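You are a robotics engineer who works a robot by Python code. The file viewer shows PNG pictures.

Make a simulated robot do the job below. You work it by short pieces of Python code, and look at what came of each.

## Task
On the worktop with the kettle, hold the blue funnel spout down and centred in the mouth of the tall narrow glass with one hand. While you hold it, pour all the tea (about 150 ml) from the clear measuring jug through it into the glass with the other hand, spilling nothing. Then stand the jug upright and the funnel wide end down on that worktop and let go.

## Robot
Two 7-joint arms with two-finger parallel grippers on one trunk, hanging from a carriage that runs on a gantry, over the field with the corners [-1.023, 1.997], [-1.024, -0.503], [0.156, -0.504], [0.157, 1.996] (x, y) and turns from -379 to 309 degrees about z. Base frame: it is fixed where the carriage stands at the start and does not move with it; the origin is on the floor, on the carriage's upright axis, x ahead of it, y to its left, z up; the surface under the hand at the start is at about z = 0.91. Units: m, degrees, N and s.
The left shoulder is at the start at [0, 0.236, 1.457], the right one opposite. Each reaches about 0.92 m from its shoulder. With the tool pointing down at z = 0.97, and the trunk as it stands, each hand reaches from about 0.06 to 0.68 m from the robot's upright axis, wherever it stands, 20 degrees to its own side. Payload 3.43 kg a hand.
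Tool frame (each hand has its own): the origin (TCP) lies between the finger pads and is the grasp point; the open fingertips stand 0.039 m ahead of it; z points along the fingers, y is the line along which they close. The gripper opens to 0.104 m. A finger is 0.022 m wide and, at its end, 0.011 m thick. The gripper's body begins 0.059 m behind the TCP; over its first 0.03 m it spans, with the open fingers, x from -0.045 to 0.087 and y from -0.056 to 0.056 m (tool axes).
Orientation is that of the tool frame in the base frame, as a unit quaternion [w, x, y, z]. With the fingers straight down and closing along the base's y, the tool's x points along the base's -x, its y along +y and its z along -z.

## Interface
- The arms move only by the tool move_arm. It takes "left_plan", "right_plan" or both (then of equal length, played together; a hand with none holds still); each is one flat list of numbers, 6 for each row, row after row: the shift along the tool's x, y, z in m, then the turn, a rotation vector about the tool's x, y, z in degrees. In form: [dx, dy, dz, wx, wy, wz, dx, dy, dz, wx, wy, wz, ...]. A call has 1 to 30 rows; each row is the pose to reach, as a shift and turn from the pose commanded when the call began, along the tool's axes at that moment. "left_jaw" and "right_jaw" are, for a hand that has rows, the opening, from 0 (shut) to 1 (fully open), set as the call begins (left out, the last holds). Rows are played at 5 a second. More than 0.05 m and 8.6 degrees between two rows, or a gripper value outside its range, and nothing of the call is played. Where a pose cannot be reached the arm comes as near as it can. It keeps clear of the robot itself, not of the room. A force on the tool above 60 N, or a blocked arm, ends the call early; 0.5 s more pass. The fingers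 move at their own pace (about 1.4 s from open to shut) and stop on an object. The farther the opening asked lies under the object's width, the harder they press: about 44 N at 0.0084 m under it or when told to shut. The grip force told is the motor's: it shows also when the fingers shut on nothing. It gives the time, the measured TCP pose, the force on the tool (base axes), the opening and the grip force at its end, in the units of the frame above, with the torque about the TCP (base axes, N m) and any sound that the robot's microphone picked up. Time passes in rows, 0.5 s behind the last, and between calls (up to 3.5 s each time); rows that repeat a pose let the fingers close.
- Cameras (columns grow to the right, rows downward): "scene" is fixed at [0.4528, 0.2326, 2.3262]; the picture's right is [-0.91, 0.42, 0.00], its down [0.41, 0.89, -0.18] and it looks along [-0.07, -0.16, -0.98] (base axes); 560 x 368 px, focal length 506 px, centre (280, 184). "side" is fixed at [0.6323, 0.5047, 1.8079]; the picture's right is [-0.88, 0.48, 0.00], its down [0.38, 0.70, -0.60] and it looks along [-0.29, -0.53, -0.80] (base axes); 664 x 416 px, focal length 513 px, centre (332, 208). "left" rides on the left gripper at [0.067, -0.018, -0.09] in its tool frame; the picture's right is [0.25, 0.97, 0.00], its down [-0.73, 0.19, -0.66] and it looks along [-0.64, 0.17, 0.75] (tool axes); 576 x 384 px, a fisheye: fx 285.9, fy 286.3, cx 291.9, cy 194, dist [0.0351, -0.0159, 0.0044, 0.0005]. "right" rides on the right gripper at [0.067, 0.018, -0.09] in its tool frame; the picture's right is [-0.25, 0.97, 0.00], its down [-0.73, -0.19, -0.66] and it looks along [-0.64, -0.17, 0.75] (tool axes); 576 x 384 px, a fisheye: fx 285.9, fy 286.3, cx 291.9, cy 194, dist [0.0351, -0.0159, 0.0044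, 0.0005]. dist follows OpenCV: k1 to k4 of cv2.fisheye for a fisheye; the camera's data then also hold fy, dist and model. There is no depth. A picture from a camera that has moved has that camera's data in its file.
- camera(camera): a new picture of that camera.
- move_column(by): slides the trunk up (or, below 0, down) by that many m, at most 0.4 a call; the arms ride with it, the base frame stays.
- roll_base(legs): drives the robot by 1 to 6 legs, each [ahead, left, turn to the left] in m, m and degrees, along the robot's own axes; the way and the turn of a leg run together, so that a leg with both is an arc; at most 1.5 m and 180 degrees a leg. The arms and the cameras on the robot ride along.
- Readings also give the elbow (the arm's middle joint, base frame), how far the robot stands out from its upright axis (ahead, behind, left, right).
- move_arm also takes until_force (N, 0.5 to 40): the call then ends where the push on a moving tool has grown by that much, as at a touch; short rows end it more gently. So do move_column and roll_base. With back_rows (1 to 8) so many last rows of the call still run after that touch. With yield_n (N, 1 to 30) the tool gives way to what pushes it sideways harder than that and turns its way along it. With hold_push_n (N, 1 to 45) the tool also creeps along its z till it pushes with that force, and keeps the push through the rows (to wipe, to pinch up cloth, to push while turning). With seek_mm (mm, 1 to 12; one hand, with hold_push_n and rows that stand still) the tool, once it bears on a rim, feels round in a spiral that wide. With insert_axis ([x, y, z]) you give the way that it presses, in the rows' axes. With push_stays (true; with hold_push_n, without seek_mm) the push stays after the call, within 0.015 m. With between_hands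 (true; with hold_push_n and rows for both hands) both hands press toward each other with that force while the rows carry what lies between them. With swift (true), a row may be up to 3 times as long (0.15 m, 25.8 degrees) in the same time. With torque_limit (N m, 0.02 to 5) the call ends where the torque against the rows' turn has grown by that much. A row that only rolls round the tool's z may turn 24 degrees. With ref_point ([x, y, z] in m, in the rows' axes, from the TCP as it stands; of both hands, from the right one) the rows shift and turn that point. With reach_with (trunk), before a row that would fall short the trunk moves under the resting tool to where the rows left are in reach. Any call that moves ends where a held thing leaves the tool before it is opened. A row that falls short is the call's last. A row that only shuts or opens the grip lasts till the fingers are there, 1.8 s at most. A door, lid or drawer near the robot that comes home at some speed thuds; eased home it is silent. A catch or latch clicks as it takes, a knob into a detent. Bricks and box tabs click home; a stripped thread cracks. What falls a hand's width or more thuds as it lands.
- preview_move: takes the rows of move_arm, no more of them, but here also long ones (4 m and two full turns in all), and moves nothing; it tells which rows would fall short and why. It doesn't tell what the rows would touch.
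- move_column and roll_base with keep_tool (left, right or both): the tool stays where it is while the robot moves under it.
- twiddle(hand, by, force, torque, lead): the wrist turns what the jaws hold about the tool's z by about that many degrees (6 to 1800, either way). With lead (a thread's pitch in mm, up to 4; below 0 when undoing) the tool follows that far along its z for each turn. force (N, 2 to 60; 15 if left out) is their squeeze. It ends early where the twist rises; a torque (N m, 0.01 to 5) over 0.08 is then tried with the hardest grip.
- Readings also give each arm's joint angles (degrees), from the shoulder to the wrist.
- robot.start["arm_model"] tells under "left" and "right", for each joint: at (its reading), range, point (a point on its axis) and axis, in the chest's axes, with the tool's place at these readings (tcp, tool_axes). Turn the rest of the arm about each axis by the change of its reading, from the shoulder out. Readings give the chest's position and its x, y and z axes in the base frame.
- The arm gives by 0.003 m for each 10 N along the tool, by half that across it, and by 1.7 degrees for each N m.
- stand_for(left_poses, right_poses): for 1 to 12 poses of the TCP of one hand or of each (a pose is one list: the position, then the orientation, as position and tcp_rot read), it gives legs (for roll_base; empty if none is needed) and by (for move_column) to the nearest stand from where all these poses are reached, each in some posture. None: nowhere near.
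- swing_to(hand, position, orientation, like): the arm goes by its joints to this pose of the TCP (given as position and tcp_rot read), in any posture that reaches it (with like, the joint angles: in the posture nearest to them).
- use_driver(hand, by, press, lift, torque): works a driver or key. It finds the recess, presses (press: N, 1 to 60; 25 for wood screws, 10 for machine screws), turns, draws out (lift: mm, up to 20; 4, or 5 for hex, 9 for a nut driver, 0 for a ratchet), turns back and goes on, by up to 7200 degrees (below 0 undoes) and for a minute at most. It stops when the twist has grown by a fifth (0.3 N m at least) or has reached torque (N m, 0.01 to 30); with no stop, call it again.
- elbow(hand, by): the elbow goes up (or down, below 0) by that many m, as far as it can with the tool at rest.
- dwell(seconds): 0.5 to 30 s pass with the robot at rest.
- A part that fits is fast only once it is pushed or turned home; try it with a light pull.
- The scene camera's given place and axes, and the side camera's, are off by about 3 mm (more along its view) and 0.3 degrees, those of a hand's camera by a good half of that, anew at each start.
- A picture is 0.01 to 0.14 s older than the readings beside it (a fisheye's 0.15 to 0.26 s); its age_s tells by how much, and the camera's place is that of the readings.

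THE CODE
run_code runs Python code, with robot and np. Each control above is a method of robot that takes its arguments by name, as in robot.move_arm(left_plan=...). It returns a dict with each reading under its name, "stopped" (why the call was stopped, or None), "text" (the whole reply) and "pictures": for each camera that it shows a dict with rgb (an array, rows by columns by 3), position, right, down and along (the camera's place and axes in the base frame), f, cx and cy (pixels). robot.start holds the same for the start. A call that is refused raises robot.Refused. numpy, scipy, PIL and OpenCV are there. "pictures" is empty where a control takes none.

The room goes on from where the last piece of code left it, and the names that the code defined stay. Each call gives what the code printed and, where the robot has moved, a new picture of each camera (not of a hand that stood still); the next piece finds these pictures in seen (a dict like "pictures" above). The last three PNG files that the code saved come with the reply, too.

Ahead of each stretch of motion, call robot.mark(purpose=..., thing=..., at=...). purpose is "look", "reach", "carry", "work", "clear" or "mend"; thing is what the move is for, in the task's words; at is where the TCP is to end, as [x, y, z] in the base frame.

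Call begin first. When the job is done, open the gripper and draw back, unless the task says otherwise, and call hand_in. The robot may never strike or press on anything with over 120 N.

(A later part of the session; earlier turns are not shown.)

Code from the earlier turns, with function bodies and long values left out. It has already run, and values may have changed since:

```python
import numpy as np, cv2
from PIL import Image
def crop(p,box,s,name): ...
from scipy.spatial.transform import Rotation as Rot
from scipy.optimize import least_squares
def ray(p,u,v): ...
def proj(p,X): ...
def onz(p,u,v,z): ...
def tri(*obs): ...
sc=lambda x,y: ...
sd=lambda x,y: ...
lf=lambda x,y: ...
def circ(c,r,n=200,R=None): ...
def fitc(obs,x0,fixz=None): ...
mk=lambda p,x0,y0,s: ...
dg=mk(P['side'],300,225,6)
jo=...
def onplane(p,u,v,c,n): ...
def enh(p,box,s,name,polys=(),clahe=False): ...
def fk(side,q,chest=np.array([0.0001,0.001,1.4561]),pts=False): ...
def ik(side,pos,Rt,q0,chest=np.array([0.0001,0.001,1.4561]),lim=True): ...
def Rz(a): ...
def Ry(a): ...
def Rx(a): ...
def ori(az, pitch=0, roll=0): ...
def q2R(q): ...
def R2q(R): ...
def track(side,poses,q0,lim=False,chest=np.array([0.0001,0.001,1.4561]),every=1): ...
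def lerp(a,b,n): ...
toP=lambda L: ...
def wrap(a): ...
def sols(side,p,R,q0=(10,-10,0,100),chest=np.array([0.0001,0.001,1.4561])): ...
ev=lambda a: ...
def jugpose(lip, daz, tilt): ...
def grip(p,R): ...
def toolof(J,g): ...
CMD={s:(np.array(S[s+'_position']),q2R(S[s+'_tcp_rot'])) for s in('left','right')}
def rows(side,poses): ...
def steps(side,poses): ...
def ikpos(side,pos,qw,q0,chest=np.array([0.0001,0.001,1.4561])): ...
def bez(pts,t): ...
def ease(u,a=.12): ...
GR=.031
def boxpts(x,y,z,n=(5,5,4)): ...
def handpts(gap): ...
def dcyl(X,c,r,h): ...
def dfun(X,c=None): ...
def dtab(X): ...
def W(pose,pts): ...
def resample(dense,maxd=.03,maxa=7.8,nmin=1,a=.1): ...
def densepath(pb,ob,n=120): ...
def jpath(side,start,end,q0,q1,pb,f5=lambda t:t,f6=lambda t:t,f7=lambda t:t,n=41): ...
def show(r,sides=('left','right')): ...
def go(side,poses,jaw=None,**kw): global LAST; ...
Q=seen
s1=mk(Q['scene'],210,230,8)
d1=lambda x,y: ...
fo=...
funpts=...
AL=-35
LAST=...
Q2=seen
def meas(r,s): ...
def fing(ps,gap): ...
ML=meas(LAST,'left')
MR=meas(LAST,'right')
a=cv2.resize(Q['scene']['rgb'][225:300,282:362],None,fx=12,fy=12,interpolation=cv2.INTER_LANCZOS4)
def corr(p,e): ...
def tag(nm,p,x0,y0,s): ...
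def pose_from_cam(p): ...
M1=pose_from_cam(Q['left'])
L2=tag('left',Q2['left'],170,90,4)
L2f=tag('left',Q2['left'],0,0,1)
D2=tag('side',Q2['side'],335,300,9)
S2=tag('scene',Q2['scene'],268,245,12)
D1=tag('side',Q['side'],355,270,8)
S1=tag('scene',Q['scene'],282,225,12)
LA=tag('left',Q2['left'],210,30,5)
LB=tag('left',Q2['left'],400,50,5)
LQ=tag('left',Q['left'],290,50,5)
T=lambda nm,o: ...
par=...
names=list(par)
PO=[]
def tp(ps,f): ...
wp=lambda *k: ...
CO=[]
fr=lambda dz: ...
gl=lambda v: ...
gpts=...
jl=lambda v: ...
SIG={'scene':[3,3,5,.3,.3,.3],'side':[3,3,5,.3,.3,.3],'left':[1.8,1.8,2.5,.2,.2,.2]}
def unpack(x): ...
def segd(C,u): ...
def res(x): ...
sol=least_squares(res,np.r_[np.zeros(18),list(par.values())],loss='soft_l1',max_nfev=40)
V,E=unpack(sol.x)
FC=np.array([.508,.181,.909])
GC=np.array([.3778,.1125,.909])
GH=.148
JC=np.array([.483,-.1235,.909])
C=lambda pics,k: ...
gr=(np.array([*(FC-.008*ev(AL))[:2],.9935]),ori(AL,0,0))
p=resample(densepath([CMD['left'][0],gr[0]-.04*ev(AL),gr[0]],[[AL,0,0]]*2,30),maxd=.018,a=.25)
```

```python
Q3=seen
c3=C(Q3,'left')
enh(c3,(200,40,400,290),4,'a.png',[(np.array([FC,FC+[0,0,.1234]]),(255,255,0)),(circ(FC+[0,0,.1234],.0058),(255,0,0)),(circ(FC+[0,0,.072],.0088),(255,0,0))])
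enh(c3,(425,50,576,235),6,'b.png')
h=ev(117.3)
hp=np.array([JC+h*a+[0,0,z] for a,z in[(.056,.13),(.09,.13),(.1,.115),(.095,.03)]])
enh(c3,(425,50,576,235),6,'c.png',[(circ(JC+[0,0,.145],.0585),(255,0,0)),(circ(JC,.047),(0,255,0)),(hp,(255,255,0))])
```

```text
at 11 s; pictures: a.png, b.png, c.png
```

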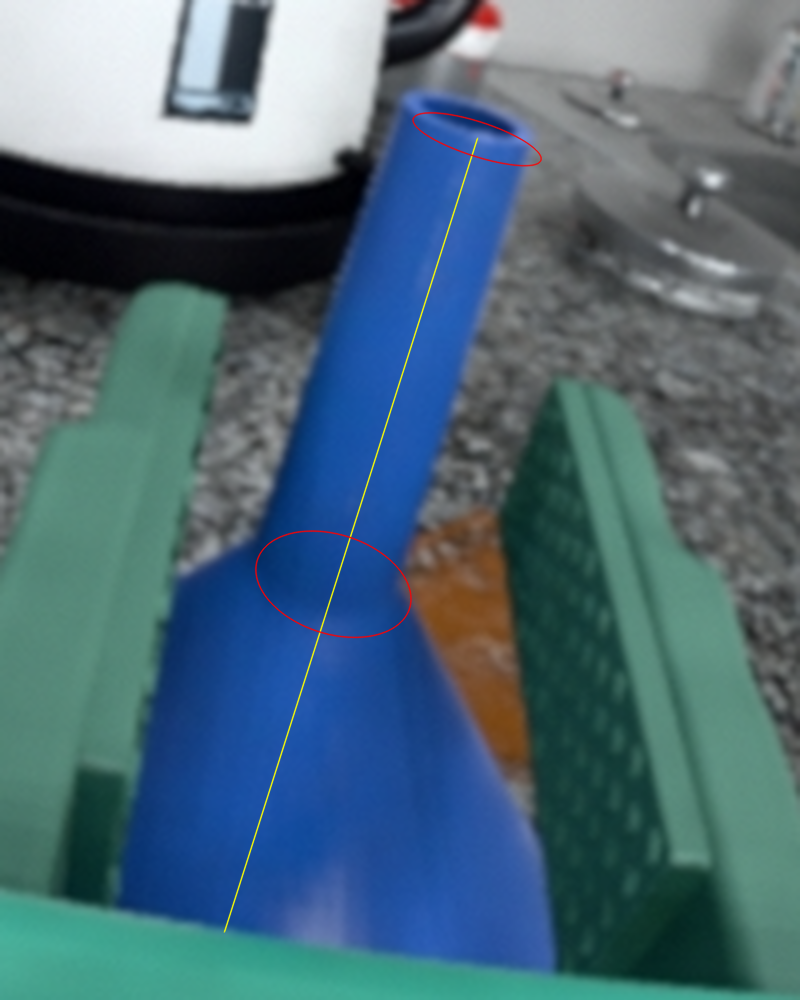

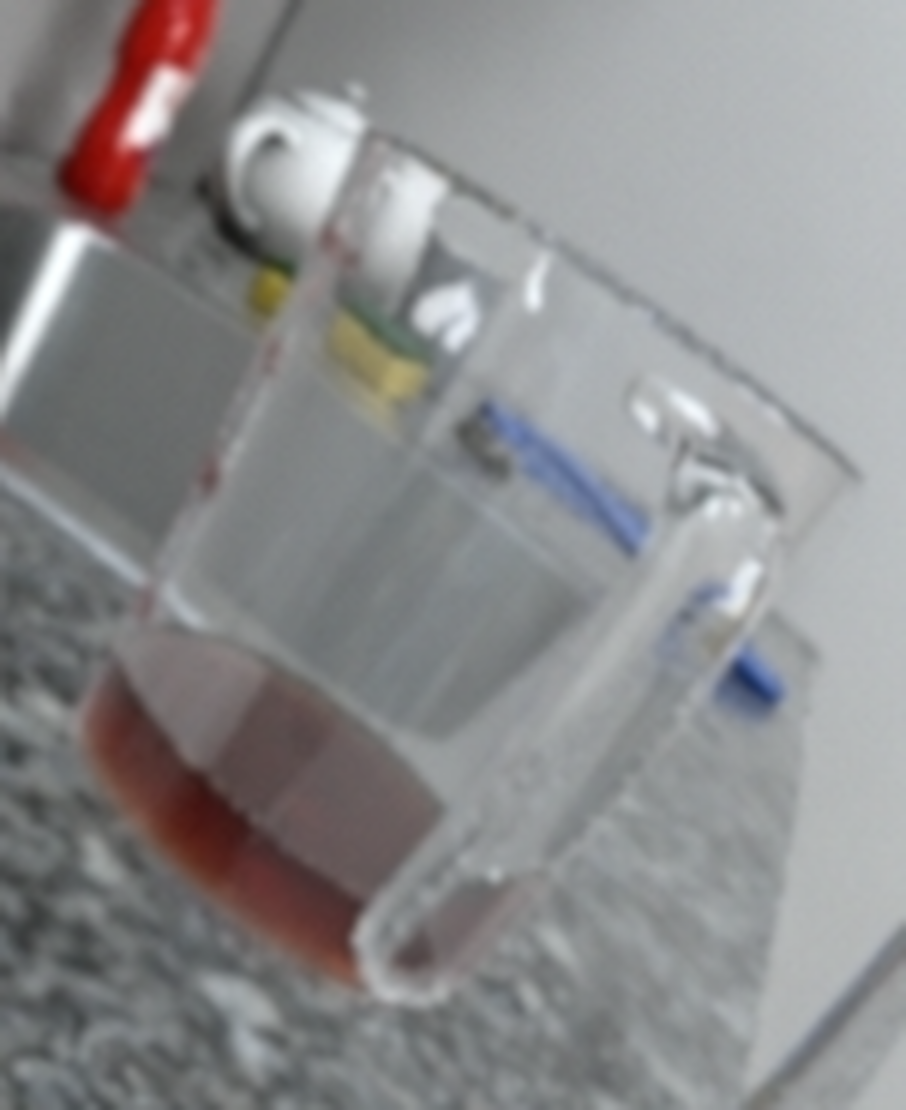

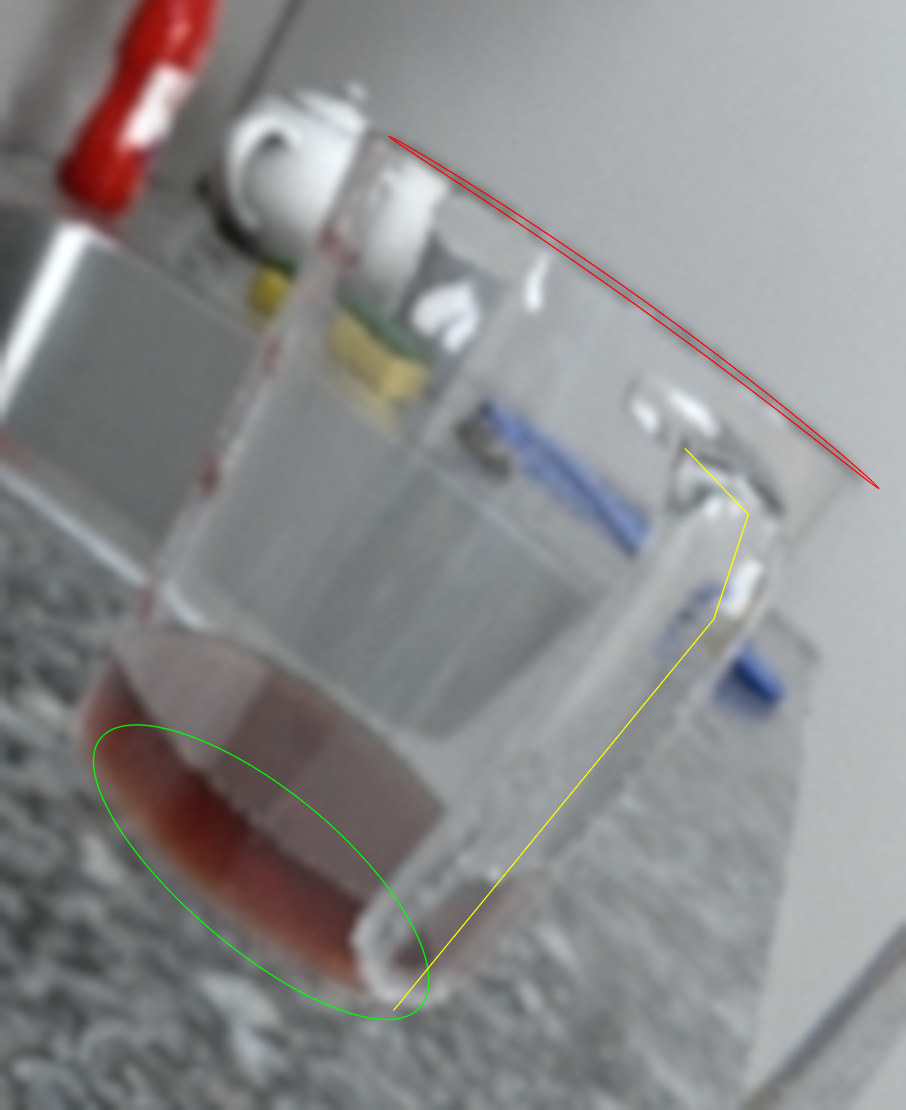

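```python
r=go('left',[gr],jaw=.09)
qg=np.array(r['left_joint angles'])
FP=(funpts+FC-gr[0])@gr[1]
AH=-72
hv=(np.array([*(GC-.008*ev(AH))[:2],1.118]),ori(AH,0,180))
pb=[gr[0],gr[0]+[0,0,.13],[.49,.19,1.16],[.40,.14,1.17],hv[0]+[0,0,.03],hv[0]]
dense=[]
for t in np.linspace(0,1,80):
    u=ease(np.clip((t-.06)/.84,0,1),.15)
    dense.append((bez(pb,t),ori(AL+(AH-AL)*ease(t,.2),0,180*u)))
path=resample(dense,maxd=.022,maxa=8.3,a=.06); print(len(path),steps('left',path))
MUG=np.array([.655,.255,.909])
for i,ps in enumerate(path):
    X=W(ps,np.vstack([handpts(.016),FP]))
    if i%2==0 or i==len(path)-1: print(i,ps[0],ps[1][:,0],np.round([dcyl(X,GC,GR,GH),dtab(X),dcyl(X,MUG,.075,.11)],3))
q=track('left',path,qg,lim=True,every=6)
pathL2=path
print(robot.preview_move(left_plan=rows('left',path))['text'])
```

```text
stopped None t 12.2
left [0.5024 0.1845 0.9932] err [ 1.  -1.1 -0.3] [ 0.    0.02 -0.08] F [0.3, 0.0, 1.5] T [0.02, -0.04, -0.02] gap 0.0191 35.6 [12.5, -14.4, 8.7, 80.1, 119.4, -57.7, 84.7]
{'chest position': [-0.0, -0.0012, 1.4519]}
28 (array([0.006, 0.018, 0.021, 0.021, 0.019, 0.012, 0.011, 0.01 , 0.009,
       0.009, 0.008, 0.008, 0.008, 0.008, 0.008, 0.008, 0.008, 0.008,
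       0.008, 0.007, 0.007, 0.007, 0.006, 0.006, 0.006, 0.008, 0.016,
       0.006]), array([0. , 0.2, 0.7, 3.8, 7.7, 8. , 8. , 8. , 8. , 8. , 8. , 8. , 8. ,
       8. , 8. , 8. , 8. , 8. , 8. , 8. , 8. , 8. , 8. , 8. , 8. , 8. ,
       3.8, 0.2]))
0 [0.5014 0.1856 0.9998] [0. 0. 1.] [0.04  0.005 0.032]
2 [0.5004 0.1856 1.0394] [-0.0041 -0.0057  1.    ] [0.04  0.045 0.032]
4 [0.4959 0.1846 1.079 ] [-0.1241 -0.1574  0.9797] [0.042 0.075 0.024]
6 [0.4897 0.1825 1.1012] [-0.302  -0.3463  0.8882] [0.048 0.089 0.032]
8 [0.4815 0.1793 1.1183] [-0.4748 -0.492   0.7297] [0.052 0.107 0.056]
10 [0.4712 0.1747 1.1315] [-0.6251 -0.5855  0.5162] [0.053 0.128 0.072]
12 [0.4593 0.169  1.1412] [-0.7364 -0.623   0.2638] [0.049 0.153 0.082]
14 [0.4464 0.1625 1.1477] [-0.7951 -0.6065 -0.0084] [0.04  0.177 0.098]
16 [0.433  0.1553 1.1514] [-0.7917 -0.5429 -0.2801] [0.034 0.159 0.123]
18 [0.4198 0.148  1.1526] [-0.7224 -0.4435 -0.5306] [0.037 0.144 0.153]
20 [0.4075 0.1408 1.1515] [-0.5891 -0.3219 -0.7411] [0.039 0.135 0.183]
22 [0.3966 0.1342 1.1484] [-0.4003 -0.1932 -0.8958] [0.04  0.131 0.193]
24 [0.3875 0.1284 1.1434] [-0.17   -0.0714 -0.9829] [0.039 0.134 0.184]
26 [0.3758 0.1205 1.1243] [-0. -0. -1.] [0.03  0.124 0.174]
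27 [0.3753 0.1201 1.118 ] [-0. -0. -1.] [0.023 0.118 0.173]
0 [0.501 0.186 1.   ] [ 12 -15   9  81 119 -58  85] 0.0
6 [0.49  0.183 1.101] [ 15 -21  15  96 108 -66  80] 0.0
12 [0.459 0.169 1.141] [ 17 -22  15 103 110 -79  44] 0.0
18 [0.42  0.148 1.153] [ 17 -23  12 108 115 -90   2] 0.0
24 [0.387 0.128 1.143] [  16  -22    9  109  120 -101  -42] 0.0
27 [0.375 0.12  1.118] [  16  -20    7  106  124 -106  -54] 0.0
every row is in reach
at 12 s; pictures: scene, left, side
```

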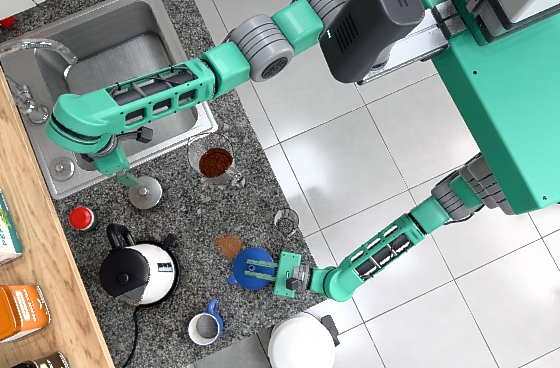

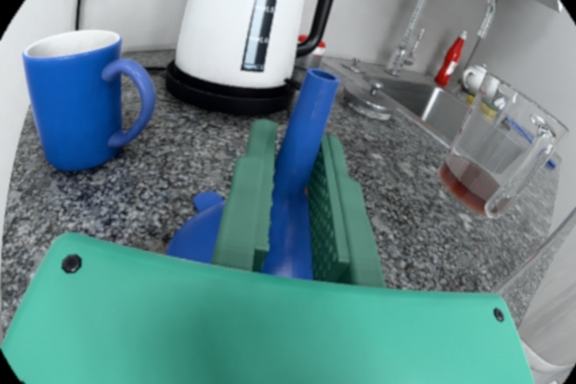

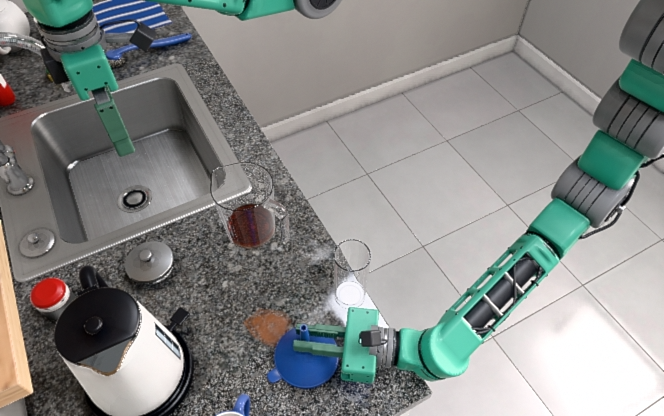

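```python
Q4=seen
robot.mark(purpose='carry',thing='blue funnel',at=[float(hv[0][0]),float(hv[0][1]),1.075])
r=go('left',pathL2)
```

```text
stopped None t 18.3
left [0.3759 0.1195 1.1189] err [ 0.6 -0.6  0.9] [0.17 0.21 0.15] F [-0.6, 0.0, -0.6] T [-0.03, 0.01, -0.03] gap 0.0191 38.6 [15.9, -21.1, 8.9, 105.5, 123.7, -106.8, -52.9]
{'chest position': [-0.0002, -0.0012, 1.4518]}
at 18 s; pictures: scene, left, side
```

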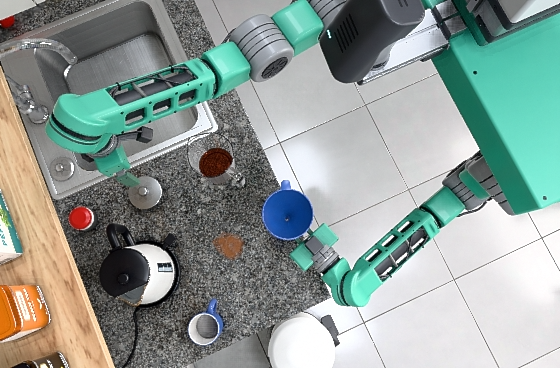

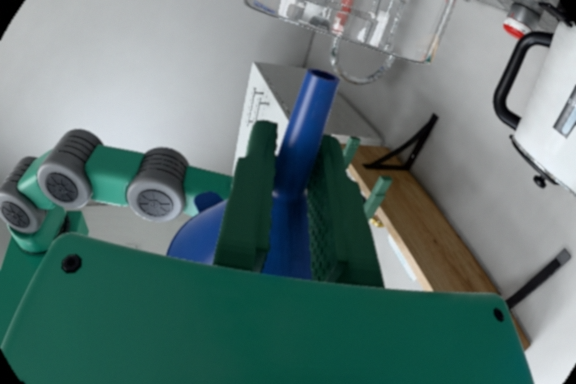

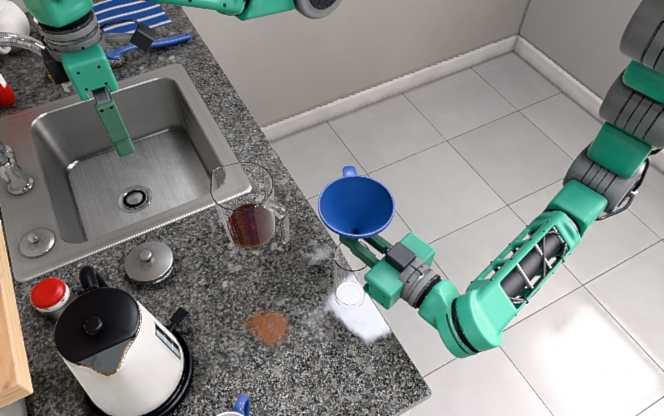

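```python
Q5=seen
def ellipse_pts(p,box):
    a=p['rgb'][box[1]:box[3],box[0]:box[2]].astype(float); s=8
    a=cv2.resize(a,None,fx=s,fy=s,interpolation=cv2.INTER_CUBIC)
    b=a[...,2]-np.maximum(a[...,0],a[...,1]*.9)
    m=(b>22).astype(np.uint8); cs,_=cv2.findContours(m,cv2.RETR_EXTERNAL,cv2.CHAIN_APPROX_NONE)
    c=max(cs,key=len)[:,0,:]; return (c[::12]+.5)/s-.5+box[:2]
def fit3(obs,x0,r=None):
    def f(x):
        R=Rot.from_rotvec([x[3],x[4],0]).as_matrix(); Cc=circ(x[:3],x[5] if r is None else r,120,R); out=[]
        for p,pts in obs:
            uv=proj(p,Cc); out+=[segd(uv,u) for u in pts]
        return out
    s=least_squares(f,x0,loss='cauchy',f_scale=.4,x_scale=[.001]*3+[.02,.02,.001]); return s.x,np.median(np.abs(s.fun))
def funnel_rim(Qx,guess):
    obs=[]
    for k in('scene','side'):
        c=C(Qx,k); uv=proj(c,circ(guess,.058)); b=np.r_[uv.min(0)-10,uv.max(0)+10].astype(int)
        obs.append((c,ellipse_pts(c,b)))
    return fit3(obs,[*guess,0,0,.0578])
x,e=funnel_rim(Q5,np.array([.378,.112,1.2])); Rf=Rot.from_rotvec([x[3],x[4],0]).as_matrix()
M5=pose_from_cam(Q5['left'])
print(x,e,'axis',Rf[:,2],'tool',M5[0])
print('in tool: rim',M5[1].T@(x[:3]-M5[0]),'axis',M5[1].T@Rf[:,2])
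tip=x[:3]-.1235*Rf[:,2]; print(tip,M5[1].T@(tip-M5[0]))
pol=[(circ(x[:3],x[5],R=Rf),(255,0,0)),(np.array([x[:3],tip]),(255,255,0)),(circ(tip,.0058,R=Rf),(255,0,0)),(circ(GC+[0,0,GH],.031),(0,255,0))]
enh(C(Q5,'left'),(160,0,470,290),3,'a.png',pol)
enh(C(Q5,'side'),(305,155,415,320),6,'b.png',pol)
enh(C(Q5,'scene'),(250,170,330,250),10,'c.png',pol)
```

```text
[ 0.3768  0.1138  1.1982 -0.0505  0.011   0.0583] 0.26170115230585417 axis [0.011  0.0504 0.9987] tool [0.3751 0.1175 1.1208]
in tool: rim [-0.0774  0.0006  0.0039] axis [-0.9985  0.0268 -0.047 ]
[0.3755 0.1076 1.0748] [ 0.0459 -0.0027  0.0097]
at 18 s; pictures: a.png, b.png, c.png
```

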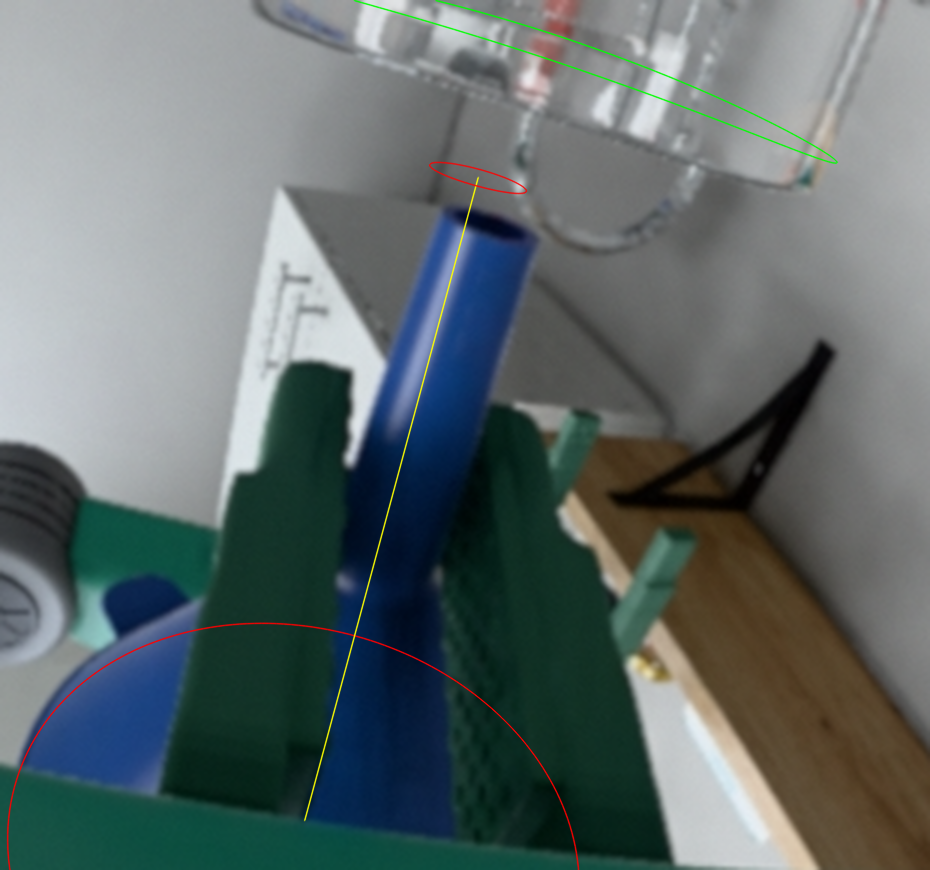

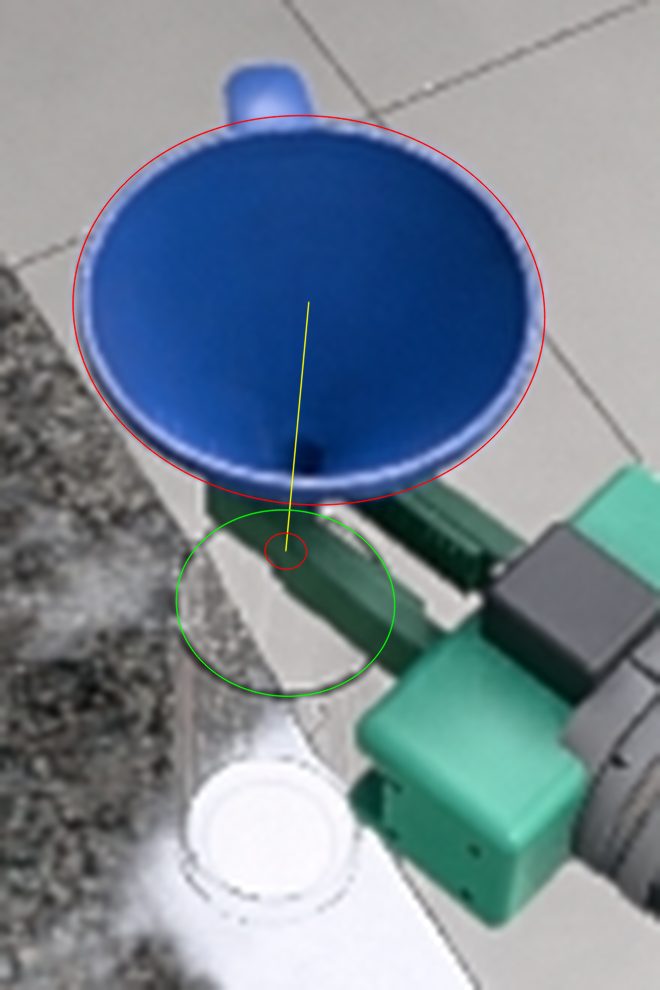

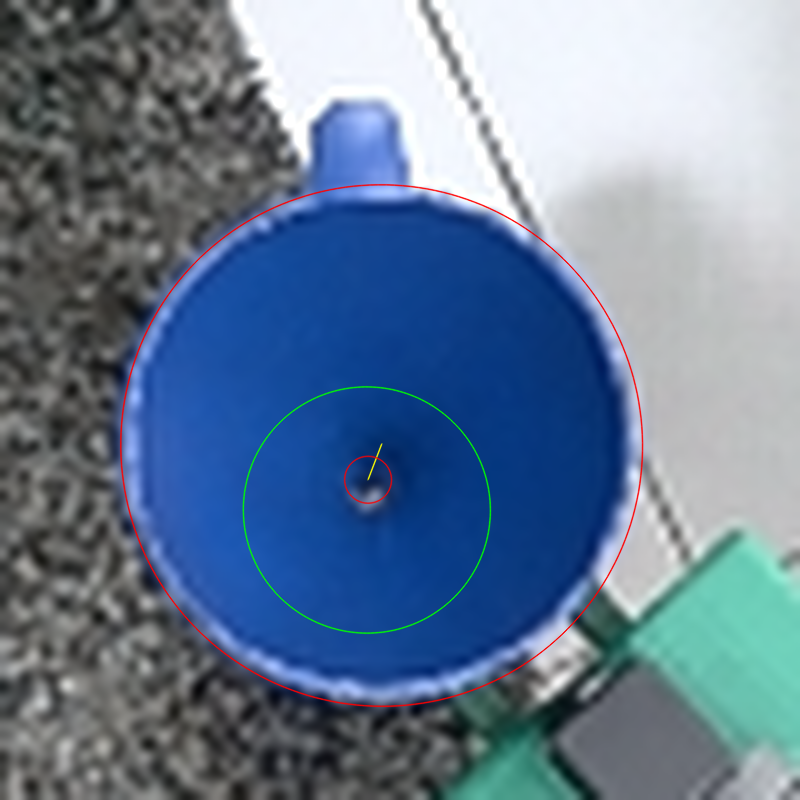

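```python
c5=C(Q5,'left'); la=mk(c5,160,0,3)
def toolray(c,M,u,v):
    o,d=ray(c,u,v); return M[1].T@(o-M[0]),M[1].T@d
def disc(c,M,a,b,r):
    o,d1_=toolray(c,M,*a[1:]);_,d2_=toolray(c,M,*b[1:]); m=(d1_+d2_);m/=np.linalg.norm(m)
    return o+m*r/np.sin(np.arccos(d1_@d2_)/2)
g=disc(c5,M5,la(253,3),la(815,186),.0312); print('glass rim in tool',g,'world',CMD['left'][0]+CMD['left'][1]@g)
for r_ in(.0055,.0058,.0062): print('tip',disc(c5,M5,la(442,207),la(539,240),r_))
o,d=toolray(c5,M5,*la(490,223)[1:]); print('tip at x=.039',o+d*(.039-o[0])/d[0],'at z=.008',o+d*(.008-o[2])/d[2])
o,d=toolray(c5,M5,*la(390,582)[1:]); print('neck at z=.007',o+d*(.007-o[2])/d[2])
M3=pose_from_cam(Q3['left']); l3=mk(c3,200,40,4)
print('before grip',disc(c3,M3,l3(401,97),l3(534,138),.0058))
```

```text
glass rim in tool [ 0.0596 -0.0001  0.0061] world [0.3771 0.1142 1.0584]
tip [ 0.0435 -0.0014 -0.0004]
tip [ 0.0422 -0.0005  0.0046]
tip [0.0404 0.0007 0.0112]
tip at x=.039 [0.039  0.0016 0.0165] at z=.008 [0.0413 0.0001 0.008 ]
neck at z=.007 [-0.0146  0.0023  0.007 ]
before grip [ 0.0433 -0.0032  0.0047]
at 18 s; pictures: none, as the robot has not moved
```

```python
hold=(hv[0]+[0,0.0005,-.0425],hv[1])
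p=resample([hv,hold],maxd=.011,a=.3); print(len(p))
r=go('left',p)
```

```text
6
stopped None t 20.0
left [0.3754 0.1209 1.0758] err [0.1 0.3 0.3] [0.1  0.16 0.08] F [0.0, -0.5, 0.0] T [-0.01, -0.01, 0.04] gap 0.0191 38.1 [16.0, -19.1, 6.5, 99.7, 123.9, -106.9, -59.0]
{'chest position': [-0.0001, -0.0012, 1.4519]}
at 20 s; pictures: scene, left, side
```

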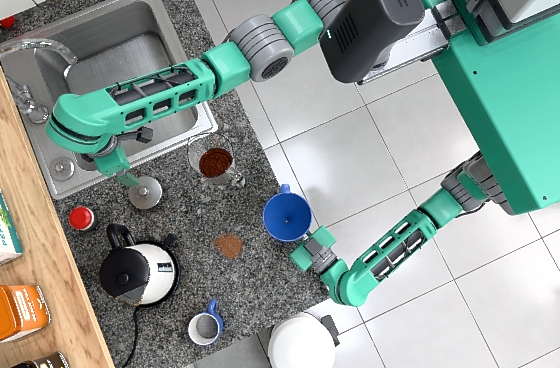

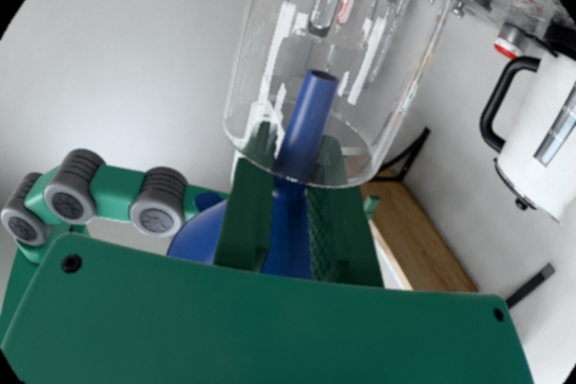

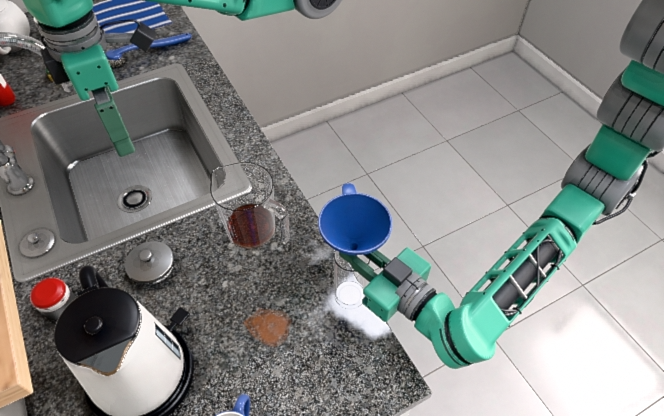

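```python
Q6=seen
cs=C(Q6,'side'); cc=C(Q6,'scene'); c3=C(Q3,'left')
dj2=mk(cs,200,150,9); sj2=mk(cc,175,120,10); l3=mk(c3,425,50,6)
print('bar bottom',tri(dj2(768,848),l3(400,975)))
print('bar top',tri(dj2(748,585),l3(725,550)))
print('root',tri(dj2(600,478),l3(672,412)))
print('spout',tri(sj2(142,178),dj2(140,172)))
JC=np.array([.4848,-.1232,.909])
for nm,X in[('bot',tri(dj2(768,848),l3(400,975))[0]),('top',tri(dj2(748,585),l3(725,550))[0]),('spout',tri(sj2(142,178),dj2(140,172))[0]),('spout sc',onz(*sj2(142,178),1.054)),('spout sd',onz(*dj2(140,172),1.054)),('corner',onz(*sj2(635,570),1.035))]:
    d=X-JC; print(nm,round(np.hypot(*d[:2]),4),round(np.degrees(np.arctan2(d[1],d[0])),1),X[2])
CH=np.array(LAST['chest position'])
for yaw in(27.3,31):
  for pit in(0,6,12):
    g=JC+.096*ev(117.3)+[0,0,.082]; R=ori(yaw,pit,0)
    print(yaw,pit,sols('right',g-.008*R[:,2],R,chest=CH)[0],sols('right',g-.09*R[:,2],R,chest=CH)[0])
```

```text
bar bottom (array([ 0.4436, -0.0315,  0.947 ]), [0.0013735981781996197, 0.0013735981781996293])
bar top (array([ 0.4404, -0.0376,  1.0332]), [0.0011797737124638397, 0.0011797737124639345])
root (array([ 0.4595, -0.0696,  1.0436]), [0.0026131979860767648, 0.002613197986076781])
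spout (array([ 0.5139, -0.1889,  1.0527]), [0.0025517696109232536, 0.002551769610923315])
bot 0.1005 114.2 0.9469989201628846
top 0.0964 117.4 1.0332302530377646
spout 0.0718 -66.1 1.0527324237694347
spout sc 0.0733 -64.6 1.054
spout sd 0.0688 -66.9 1.054
corner 0.0888 118.8 1.035
27.3 0 [-22, -18, -7, 99, -24, 21, -168] [-19, -31, -8, 108, -28, 27, -167]
27.3 6 [-22, -19, -9, 104, -39, 11, -147] [-19, -33, -9, 114, -40, 16, -150]
27.3 12 [-22, -23, -2, 105, -111, 7, -73] [-20, -34, -8, 120, -88, 9, -98]
31 0 [-19, -18, -8, 99, -43, 24, -151] [-13, -30, -9, 107, -50, 32, -150]
31 6 [-19, -19, -8, 104, -64, 16, -126] [-13, -32, -8, 114, -66, 24, -130]
31 12 [-19, -21, -5, 106, -104, 14, -85] [-14, -35, -6, 118, -95, 19, -98]
at 20 s; pictures: none, as the robot has not moved
```

```python
HA=116
RG=ori(28,5,0); gB0=JC+.098*ev(HA)+[0,0,.082]
preR=(gB0-.095*RG[:,2],RG)
qr0=np.array(LAST['right_joint angles'])
qe,e=ik('right',*preR,[-19,-33,-9,114,-40,16,-150],chest=CH); print(np.round(qe),e,preR[0])
FH=np.array([.377,.113,1.08])
def dtabR(X):
    a=.347-X[:,0]; b=X[:,2]-.915
    return np.min(np.where((a>0)&(b>0),np.hypot(a,b),np.maximum(a,b)))
def clr(X): return np.round([dcyl(X,JC,.075,.146),dcyl(X,JC+.085*ev(HA),.025,.14),dcyl(X,GC,GR,GH),dcyl(X,FH,.08,.08),dtabR(X)],3)
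for t in np.linspace(0,1,11):
    ps=fk('right',qr0+(qe-qr0)*t,CH); X=W(ps,handpts(.07))
    print(ps[0],ps[1][:,2],clr(X))
print('tap',tri((cc,75,58),(cs,45,45)))
```

```text
[ -19.  -33.   -9.  114.  -41.   18. -150.] 0.0002629605945112093 [ 0.3583 -0.0795  0.9993]
[ 0.6465 -0.1286  1.3178] [ 0.0002  0.0013 -1.    ] [0.237 0.284 0.366 0.271 0.364]
[ 0.6495 -0.2101  1.2519] [ 0.043  -0.4231 -0.9051] [0.164 0.252 0.378 0.288 0.281]
[ 0.6383 -0.2774  1.2263] [ 0.0817 -0.7678 -0.6355] [0.166 0.246 0.348 0.245 0.259]
[ 0.6202 -0.3147  1.2308] [ 0.146  -0.9574 -0.2493] [0.151 0.192 0.269 0.171 0.287]
[ 0.6001 -0.314   1.2484] [ 0.2526 -0.9537  0.1636] [0.069 0.113 0.234 0.151 0.209]
[ 0.579  -0.2776  1.2599] [ 0.398  -0.7657  0.5052] [0.021 0.064 0.205 0.116 0.161]
[ 0.5543 -0.2169  1.2498] [ 0.5606 -0.4476  0.6967] [-0.038  0.011  0.146  0.091  0.1  ]
[ 0.5217 -0.1499  1.2112] [ 0.7096 -0.0839  0.6996] [-0.026  0.025  0.134  0.085  0.064]
[ 0.4777 -0.0957  1.1472] [0.8176 0.2333 0.5263] [-0.018  0.008  0.136  0.097  0.051]
[ 0.4219 -0.0699  1.0705] [0.8719 0.4294 0.2353] [-0.027  0.     0.119  0.061  0.048]
[ 0.3583 -0.0795  0.9993] [ 0.8796  0.4677 -0.0872] [-0.003  0.034  0.101  0.09   0.047]
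tap (array([ 0.683 , -0.3982,  1.2627]), [0.017747586364943203, 0.017747586364943262])
at 20 s; pictures: none, as the robot has not moved
```

```python
def jpath(side,start,end,q0,q1,pb,f5=lambda t:t,f6=lambda t:t,f7=lambda t:t,n=41):
    q=np.array(q0,float); dense=[start]
    for t in np.linspace(0,1,n)[1:]:
        p=bez([start[0],*pb,end[0]],t)
        q=ikpos(side,p,np.array(q0[4:])+(np.array(q1[4:])-np.array(q0[4:]))*np.array([f5(t),f6(t),f7(t)]),q,CH); dense.append(fk(side,q,CH))
    dense[-1]=end; return dense
def clr(X): return np.round([dcyl(X,JC,.06,.146),dcyl(X,JC+.088*ev(HA),.016,.14),dcyl(X,GC,GR,GH),dcyl(X,FH,.08,.08),dtabR(X)],3)
dense=jpath('right',CMD['right'],preR,qr0,qe,[[.55,-.2,1.26],[.36,-.2,1.18],[.33,-.10,1.06]],f5=lambda t:t**1.6,f6=lambda t:1-(1-t)**2.2,f7=lambda t:t)
path=resample(dense,maxd=.04,maxa=11.5,a=.08); print(len(path),steps('right',path))
for i,ps in enumerate(path):
    if i%2==0 or i==len(path)-1: print(i,ps[0],ps[1][:,2],clr(W(ps,handpts(.104 if i<5 else .04))))
q=track('right',path,qr0,lim=True,chest=CH,every=3)
print(np.round(np.array(rows('right',path)).reshape(-1,6)[:,3:]))
```

```text
50 (array([0.001, 0.004, 0.007, 0.01 , 0.011, 0.012, 0.012, 0.012, 0.012,
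       0.012, 0.012, 0.012, 0.012, 0.012, 0.012, 0.012, 0.012, 0.012,
       0.012, 0.012, 0.012, 0.012, 0.012, 0.011, 0.011, 0.011, 0.011,
       0.011, 0.011, 0.011, 0.011, 0.011, 0.011, 0.011, 0.01 , 0.01 ,
       0.01 , 0.01 , 0.009, 0.009, 0.009, 0.009, 0.008, 0.008, 0.008,
       0.007, 0.006, 0.004, 0.002, 0.001]), array([ 1.4,  4.3,  7.2, 10. , 11.5, 11.5, 11.5, 11.5, 11.5, 11.5, 11.5,
       11.5, 11.5, 11.5, 11.5, 11.5, 11.5, 11.5, 11.5, 11.5, 11.5, 11.5,
       11.5, 11.5, 11.5, 11.5, 11.5, 11.5, 11.5, 11.5, 11.5, 11.5, 11.5,
       11.5, 11.5, 11.5, 11.5, 11.5, 11.5, 11.5, 11.5, 11.5, 11.5, 11.5,
       11.5, 11.5,  9.9,  7.2,  4.3,  1.4]))
0 [ 0.6455 -0.1286  1.3163] [ 0.0066 -0.0108 -0.9999] [0.242 0.285 0.356 0.26  0.362]
2 [ 0.6376 -0.1341  1.3117] [ 0.0833 -0.0903 -0.9924] [0.226 0.269 0.345 0.251 0.351]
4 [ 0.6212 -0.1437  1.3026] [ 0.2257 -0.2352 -0.9454] [0.196 0.242 0.331 0.234 0.33 ]
6 [ 0.602  -0.1528  1.292 ] [ 0.3646 -0.3702 -0.8544] [0.194 0.255 0.343 0.237 0.327]
8 [ 0.5816 -0.1603  1.2808] [ 0.4794 -0.4801 -0.7347] [0.18  0.237 0.306 0.198 0.314]
10 [ 0.5608 -0.1662  1.2691] [ 0.5753 -0.5571 -0.5989] [0.17  0.205 0.27  0.159 0.306]
12 [ 0.54   -0.1704  1.2571] [ 0.6586 -0.5973 -0.4577] [0.167 0.192 0.252 0.141 0.303]
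14 [ 0.5196 -0.1731  1.2447] [ 0.7305 -0.603  -0.3207] [0.16  0.183 0.216 0.102 0.299]
16 [ 0.4997 -0.1743  1.232 ] [ 0.7939 -0.5759 -0.1954] [0.132 0.139 0.173 0.061 0.271]
18 [ 0.4804 -0.1741  1.2188] [ 0.8498 -0.5196 -0.0884] [0.098 0.119 0.175 0.077 0.232]
20 [ 0.4617 -0.1726  1.2051] [ 0.8965 -0.4431 -0.0033] [0.079 0.121 0.168 0.062 0.208]
22 [ 0.4439 -0.1698  1.1908] [ 0.9346 -0.3511  0.057 ] [0.08  0.097 0.142 0.065 0.201]
24 [ 0.4268 -0.1658  1.1759] [ 0.9635 -0.2512  0.0923] [0.056 0.064 0.152 0.085 0.174]
26 [ 0.411  -0.1604  1.1603] [ 0.9829 -0.1505  0.106 ] [0.056 0.082 0.157 0.077 0.137]
28 [ 0.3966 -0.154   1.1443] [ 0.9935 -0.0529  0.1006] [0.067 0.093 0.141 0.087 0.115]
30 [ 0.3837 -0.1465  1.1278] [0.9961 0.038  0.08  ] [0.062 0.095 0.161 0.117 0.11 ]
32 [ 0.3727 -0.1381  1.111 ] [0.9915 0.1203 0.049 ] [0.044 0.072 0.183 0.124 0.098]
34 [ 0.3638 -0.1292  1.0942] [0.9811 0.1931 0.0119] [0.031 0.062 0.17  0.119 0.081]
36 [ 0.3572 -0.12    1.0775] [ 0.9661  0.2568 -0.0269] [0.032 0.056 0.166 0.12  0.075]
38 [ 0.3528 -0.1108  1.0612] [ 0.9481  0.3113 -0.0653] [0.036 0.058 0.165 0.125 0.081]
40 [ 0.3506 -0.1019  1.0455] [ 0.9284  0.3575 -0.1016] [0.036 0.054 0.153 0.104 0.086]
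42 [ 0.3506 -0.0938  1.0306] [ 0.9083  0.3961 -0.1349] [0.032 0.049 0.134 0.092 0.073]
44 [ 0.3525 -0.0868  1.0167] [ 0.8886  0.4279 -0.1655] [0.028 0.047 0.121 0.093 0.062]
46 [ 0.356  -0.0816  1.0049] [ 0.8742  0.4514 -0.1787] [0.024 0.043 0.116 0.095 0.053]
48 [ 0.358  -0.0798  0.9999] [ 0.8798  0.4653 -0.0972] [0.024 0.04  0.115 0.098 0.048]
49 [ 0.3583 -0.0795  0.9993] [ 0.8796  0.4677 -0.0872] [0.024 0.039 0.114 0.098 0.047]
0 [ 0.646 -0.129  1.316] [-10  59  24  35 106 162 115] 0.0
3 [ 0.63  -0.139  1.308] [-13  43  38  42 101 156 100] 0.0
6 [ 0.602 -0.153  1.292] [-17  22  47  58  97 140  81] 0.0
9 [ 0.571 -0.163  1.275] [-22   4  51  71  94 122  64] 0.0
12 [ 0.54  -0.17   1.257] [-26 -11  52  81  91 106  47] 0.0
15 [ 0.51  -0.174  1.238] [-29 -25  51  88  87  90  30] 0.0
18 [ 0.48  -0.174  1.219] [-30 -38  50  93  82  76  14] 0.0
21 [ 0.453 -0.171  1.198] [-31 -48  49  96  76  63  -2] 0.0
24 [ 0.427 -0.166  1.176] [-30 -57  48  98  68  52 -18] 0.0
27 [ 0.404 -0.157  1.152] [-28 -64  48  98  58  42 -35] 0.0
30 [ 0.384 -0.146  1.128] [-26 -66  44 100  49  33 -54] 0.0
33 [ 0.368 -0.134  1.103] [-24 -66  40 102  38  25 -72] 0.0
36 [ 0.357 -0.12   1.077] [-22 -66  38 101  23  19 -89] 0.0
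39 [ 0.351 -0.106  1.053] [ -21  -64   37  100    4   15 -102] 0.0
42 [ 0.351 -0.094  1.031] [ -21  -62   37   97  -19   13 -113] 0.0
45 [ 0.354 -0.084  1.01 ] [ -19  -61   38   93  -42   13 -125] 0.0
48 [ 0.358 -0.08   1.   ] [ -19  -52   28   93  -36   20 -155] 0.0
49 [ 0.358 -0.08   0.999] [ -19  -52   28   93  -36   21 -157] 0.0
[[   1.   -0.   -1.]
 [   3.   -2.   -5.]
 [   6.   -4.  -11.]
 [  11.   -7.  -19.]
 [  17.  -10.  -28.]
 [  23.  -11.  -38.]
 [  30.  -11.  -47.]
 [  37.  -11.  -56.]
 [  45.   -9.  -65.]
 [  52.   -6.  -73.]
 [  59.   -2.  -82.]
 [  65.    3.  -90.]
 [  72.    9.  -98.]
 [  78.   16. -105.]
 [  84.   25. -112.]
 [  90.   34. -119.]
 [  95.   44. -125.]
 [  99.   55. -130.]
 [-101.  -65.  131.]
 [ -93.  -71.  121.]
 [ -86.  -75.  111.]
 [ -78.  -79.  100.]
 [ -71.  -83.   90.]
 [ -63.  -86.   80.]
 [ -56.  -88.   69.]
 [ -48.  -90.   59.]
 [ -40.  -92.   48.]
 [ -33.  -93.   38.]
 [ -25.  -94.   27.]
 [ -18.  -94.   17.]
 [ -10.  -94.    6.]
 [  -3.  -94.   -4.]
 [   4.  -93.  -15.]
 [  12.  -92.  -25.]
 [  19.  -91.  -36.]
 [  26.  -89.  -46.]
 [  34.  -87.  -57.]
 [  41.  -85.  -67.]
 [  49.  -82.  -77.]
 [  57.  -79.  -87.]
 [  65.  -75.  -97.]
 [  73.  -71. -106.]
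 [  81.  -67. -116.]
 [  90.  -61. -125.]
 [  99.  -55. -133.]
 [-103.   46.  135.]
 [-102.   36.  128.]
 [-105.   31.  121.]
 [-106.   28.  117.]
 [-106.   26.  116.]]
at 20 s; pictures: none, as the robot has not moved
```

```python
def handpts(gap):
    g=gap/2
    return np.vstack([boxpts((-.011,.011),(g,g+.011),(0.0,.036),(3,2,4)),boxpts((-.011,.011),(-g-.011,-g),(0.0,.036),(3,2,4)),
      boxpts((-.012,.012),(g,g+.016),(-.059,.0),(3,2,6)),boxpts((-.012,.012),(-g-.016,-g),(-.059,.0),(3,2,6)),
      boxpts((-.045,.03),(-.058,.058),(-.11,-.059),(7,9,5)),boxpts((.03,.088),(-.04,.04),(-.125,-.07),(5,5,4)),boxpts((-.05,.05),(-.05,.05),(-.26,-.11),(7,7,6))])
RG=ori(28,8,180); gB0=np.array([*(JC+.098*ev(HA))[:2],1.0])
gp=(gB0-.008*RG[:,2],RG); preR=(gB0-.085*RG[:,2],RG)
print('grasp',sols('right',*gp,chest=CH)[1],clr(W(gp,handpts(.035))),'pre',sols('right',*preR,chest=CH)[1],clr(W(preR,handpts(.035))))
for wpv in [[.33,-.12,1.12,32,0,180],[.31,-.13,1.13,32,0,180],[.33,-.12,1.17,32,0,180],[.30,-.13,1.10,35,5,180],[.28,-.13,1.08,35,5,180]]:
    wpose=(np.array(wpv[:3]),ori(*wpv[3:]))
    qe,e=ik('right',*wpose,[-19,-40,10,110,115,-20,-120],chest=CH); 
    cl=[];dev=0
    for t in np.linspace(0,1,21):
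        ps=fk('right',qr0+(qe-qr0)*t,CH); cl.append(clr(W(ps,handpts(.104))))
        a=CMD['right'][0];d=(wpose[0]-a)/np.linalg.norm(wpose[0]-a); dev=max(dev,np.linalg.norm(np.cross(ps[0]-a,d)))
    print(wpv,np.round(qe),round(e,2),np.min(cl,0),round(dev,3))
def jugpose(lip,daz,tilt):
    R=Rz(daz)@Ry(tilt); return lip-R@np.array([.072,0,.145]),R
J0=(JC,Rz(HA-180)); gB=grip(*gp)
for daz in(5,15,25):
    for tilt in(0,70,112):
        ps=toolof(jugpose(np.array([.377,.113,1.18])-.018*ev(daz),daz,tilt),gB)
        print(daz,tilt,ps[0],sols('right',*ps,chest=CH)[1])
```

```text
grasp [-22, -39, 30, 85, 138, -10, -134] [ 0.005 -0.008  0.095  0.053  0.009] pre [-19, -47, 18, 103, 135, -13, -130] [0.022 0.031 0.114 0.09  0.038]
[0.33, -0.12, 1.12, 32, 0, 180] [ -1. -56.  12. 124. 115. -37. -98.] 0.0 [-0.01   0.078  0.146  0.088  0.091] 0.264
[0.31, -0.13, 1.13, 32, 0, 180] [  3. -60.  11. 128. 115. -42. -97.] 0.01 [-0.002  0.1    0.165  0.104  0.095] 0.28
[0.33, -0.12, 1.17, 32, 0, 180] [ -1. -61.  18. 130. 105. -36. -88.] 0.01 [0.024 0.105 0.171 0.088 0.14 ] 0.259
[0.3, -0.13, 1.1, 35, 5, 180] [  7. -60.  12. 126. 109. -49. -90.] 0.01 [0.014 0.09  0.163 0.109 0.081] 0.291
[0.28, -0.13, 1.08, 35, 5, 180] [  8. -61.   9. 125. 114. -51. -95.] 0.01 [0.012 0.085 0.17  0.119 0.056] 0.302
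5 0 [0.1907 0.0888 1.1271] [-28, -34, 6, 124, 103, -83, -57]
5 70 [0.2524 0.0942 1.3214] [-22, -23, 30, 117, 115, -100, 45]
5 112 [0.3742 0.1048 1.3572] [-18, -3, 32, 94, 121, -99, 84]
15 0 [0.1977 0.0568 1.1271] [-19, -28, 5, 120, 116, -108, -48]
15 70 [0.2576 0.0728 1.3214] [-18, -14, 25, 113, 131, -116, 53]
15 112 [0.3757 0.1045 1.3572] [-17, 7, 25, 90, 132, -111, 89]
25 0 [0.2102 0.0265 1.1271] [-14, -23, 11, 111, 132, -132, -35]
25 70 [0.2664 0.0527 1.3214] [-16, -5, 21, 108, 148, -132, 63]
25 112 [0.3772 0.1044 1.3572] [-18, 16, 19, 84, 144, -123, 95]
at 20 s; pictures: none, as the robot has not moved
```

```python
lookR=(gB0-.115*RG[:,2]+[0,0,.005],ori(30,8,180))
best=[]
for wp_ in[[.36,-.26,1.15],[.33,-.28,1.12],[.36,-.28,1.2],[.33,-.24,1.18],[.30,-.26,1.1]]:
  for qw in[[115,45,-50],[118,30,-60],[118,20,-70]]:
    qa=ikpos('right',np.array(wp_),np.array(qw,float),np.array([-10,-45,25,110,*qw],float),CH); A_=fk('right',qa,CH)
    dense=jpath('right',CMD['right'],A_,qr0,qa,[[.52,-.24,1.27]],f6=lambda t:1-(1-t)**1.5,n=15)
    path=resample(dense,maxd=.04,maxa=8.4,a=.05)
    c1=np.min([clr(W(ps,handpts(.06))) for ps in path],0)
    qe,e=ik('right',*lookR,[*qa[:4],125,-20,-120],chest=CH)
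    c2=np.min([clr(W(fk('right',qa+(qe-qa)*t,CH),handpts(.04))) for t in np.linspace(0,1,15)],0)
    print(wp_,qw,np.round(qa[:4]),len(path),c1,c2,np.round(qe))
```

```text
[0.36, -0.26, 1.15] [115, 45, -50] [-14. -61.  25. 131.] 34 [0.105 0.171 0.251 0.168 0.184] [0.02  0.055 0.126 0.094 0.063] [ -15.  -52.   17.  107.  125.  -20. -118.]
[0.36, -0.26, 1.15] [118, 30, -60] [ -9. -63.  24. 131.] 36 [0.107 0.17  0.253 0.166 0.185] [0.023 0.058 0.126 0.094 0.063] [ -15.  -51.   17.  107.  125.  -20. -118.]
[0.36, -0.26, 1.15] [118, 20, -70] [ -5. -64.  23. 130.] 38 [0.111 0.165 0.253 0.162 0.178] [0.025 0.06  0.126 0.094 0.063] [ -15.  -51.   17.  107.  125.  -20. -118.]
[0.33, -0.28, 1.12] [115, 45, -50] [-11. -66.  23. 132.] 34 [0.105 0.175 0.259 0.168 0.152] [0.027 0.06  0.126 0.094 0.063] [ -15.  -51.   17.  107.  125.  -20. -118.]
[0.33, -0.28, 1.12] [118, 30, -60] [ -6. -67.  22. 132.] 36 [0.106 0.175 0.26  0.166 0.154] [0.03  0.06  0.126 0.094 0.063] [ -15.  -51.   17.  108.  124.  -20. -118.]
[0.33, -0.28, 1.12] [118, 20, -70] [ -2. -68.  21. 131.] 38 [0.108 0.17  0.257 0.163 0.157] [0.031 0.06  0.126 0.094 0.063] [ -15.  -51.   17.  108.  124.  -20. -118.]
[0.36, -0.28, 1.2] [115, 45, -50] [-10. -62.  26. 136.] 33 [0.145 0.197 0.283 0.18  0.236] [0.018 0.054 0.126 0.094 0.063] [ -15.  -51.   17.  108.  124.  -20. -118.]
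[0.36, -0.28, 1.2] [118, 30, -60] [ -5. -64.  24. 136.] 35 [0.144 0.195 0.281 0.175 0.236] [0.022 0.058 0.126 0.094 0.063] [ -15.  -51.   16.  108.  124.  -20. -118.]
[0.36, -0.28, 1.2] [118, 20, -70] [ -2. -65.  23. 135.] 37 [0.141 0.193 0.277 0.171 0.218] [0.024 0.059 0.126 0.094 0.063] [ -15.  -51.   16.  108.  124.  -20. -118.]
[0.33, -0.24, 1.18] [115, 45, -50] [-18. -69.  23. 140.] 34 [0.122 0.186 0.257 0.171 0.214] [0.028 0.06  0.126 0.094 0.063] [ -15.  -50.   15.  109.  124.  -20. -117.]
[0.33, -0.24, 1.18] [118, 30, -60] [-13. -71.  22. 140.] 36 [0.123 0.184 0.257 0.168 0.215] [0.032 0.06  0.126 0.094 0.063] [ -15.  -50.   14.  109.  124.  -20. -117.]
[0.33, -0.24, 1.18] [118, 20, -70] [ -9. -71.  21. 139.] 38 [0.125 0.183 0.255 0.165 0.219] [0.033 0.06  0.126 0.094 0.063] [ -15.  -50.   14.  109.  124.  -20. -117.]
[0.3, -0.26, 1.1] [115, 45, -50] [-17. -71.  21. 134.] 34 [0.094 0.169 0.247 0.164 0.135] [0.034 0.06  0.126 0.094 0.063] [ -15.  -51.   16.  108.  124.  -20. -117.]
[0.3, -0.26, 1.1] [118, 30, -60] [-10. -72.  20. 134.] 36 [0.095 0.169 0.248 0.162 0.136] [0.036 0.06  0.126 0.094 0.063] [ -15.  -50.   15.  109.  124.  -20. -117.]
[0.3, -0.26, 1.1] [118, 20, -70] [ -6. -73.  19. 133.] 38 [0.096 0.169 0.247 0.159 0.139] [0.037 0.06  0.126 0.094 0.063] [ -15.  -50.   15.  109.  124.  -20. -117.]
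at 20 s; pictures: none, as the robot has not moved
```

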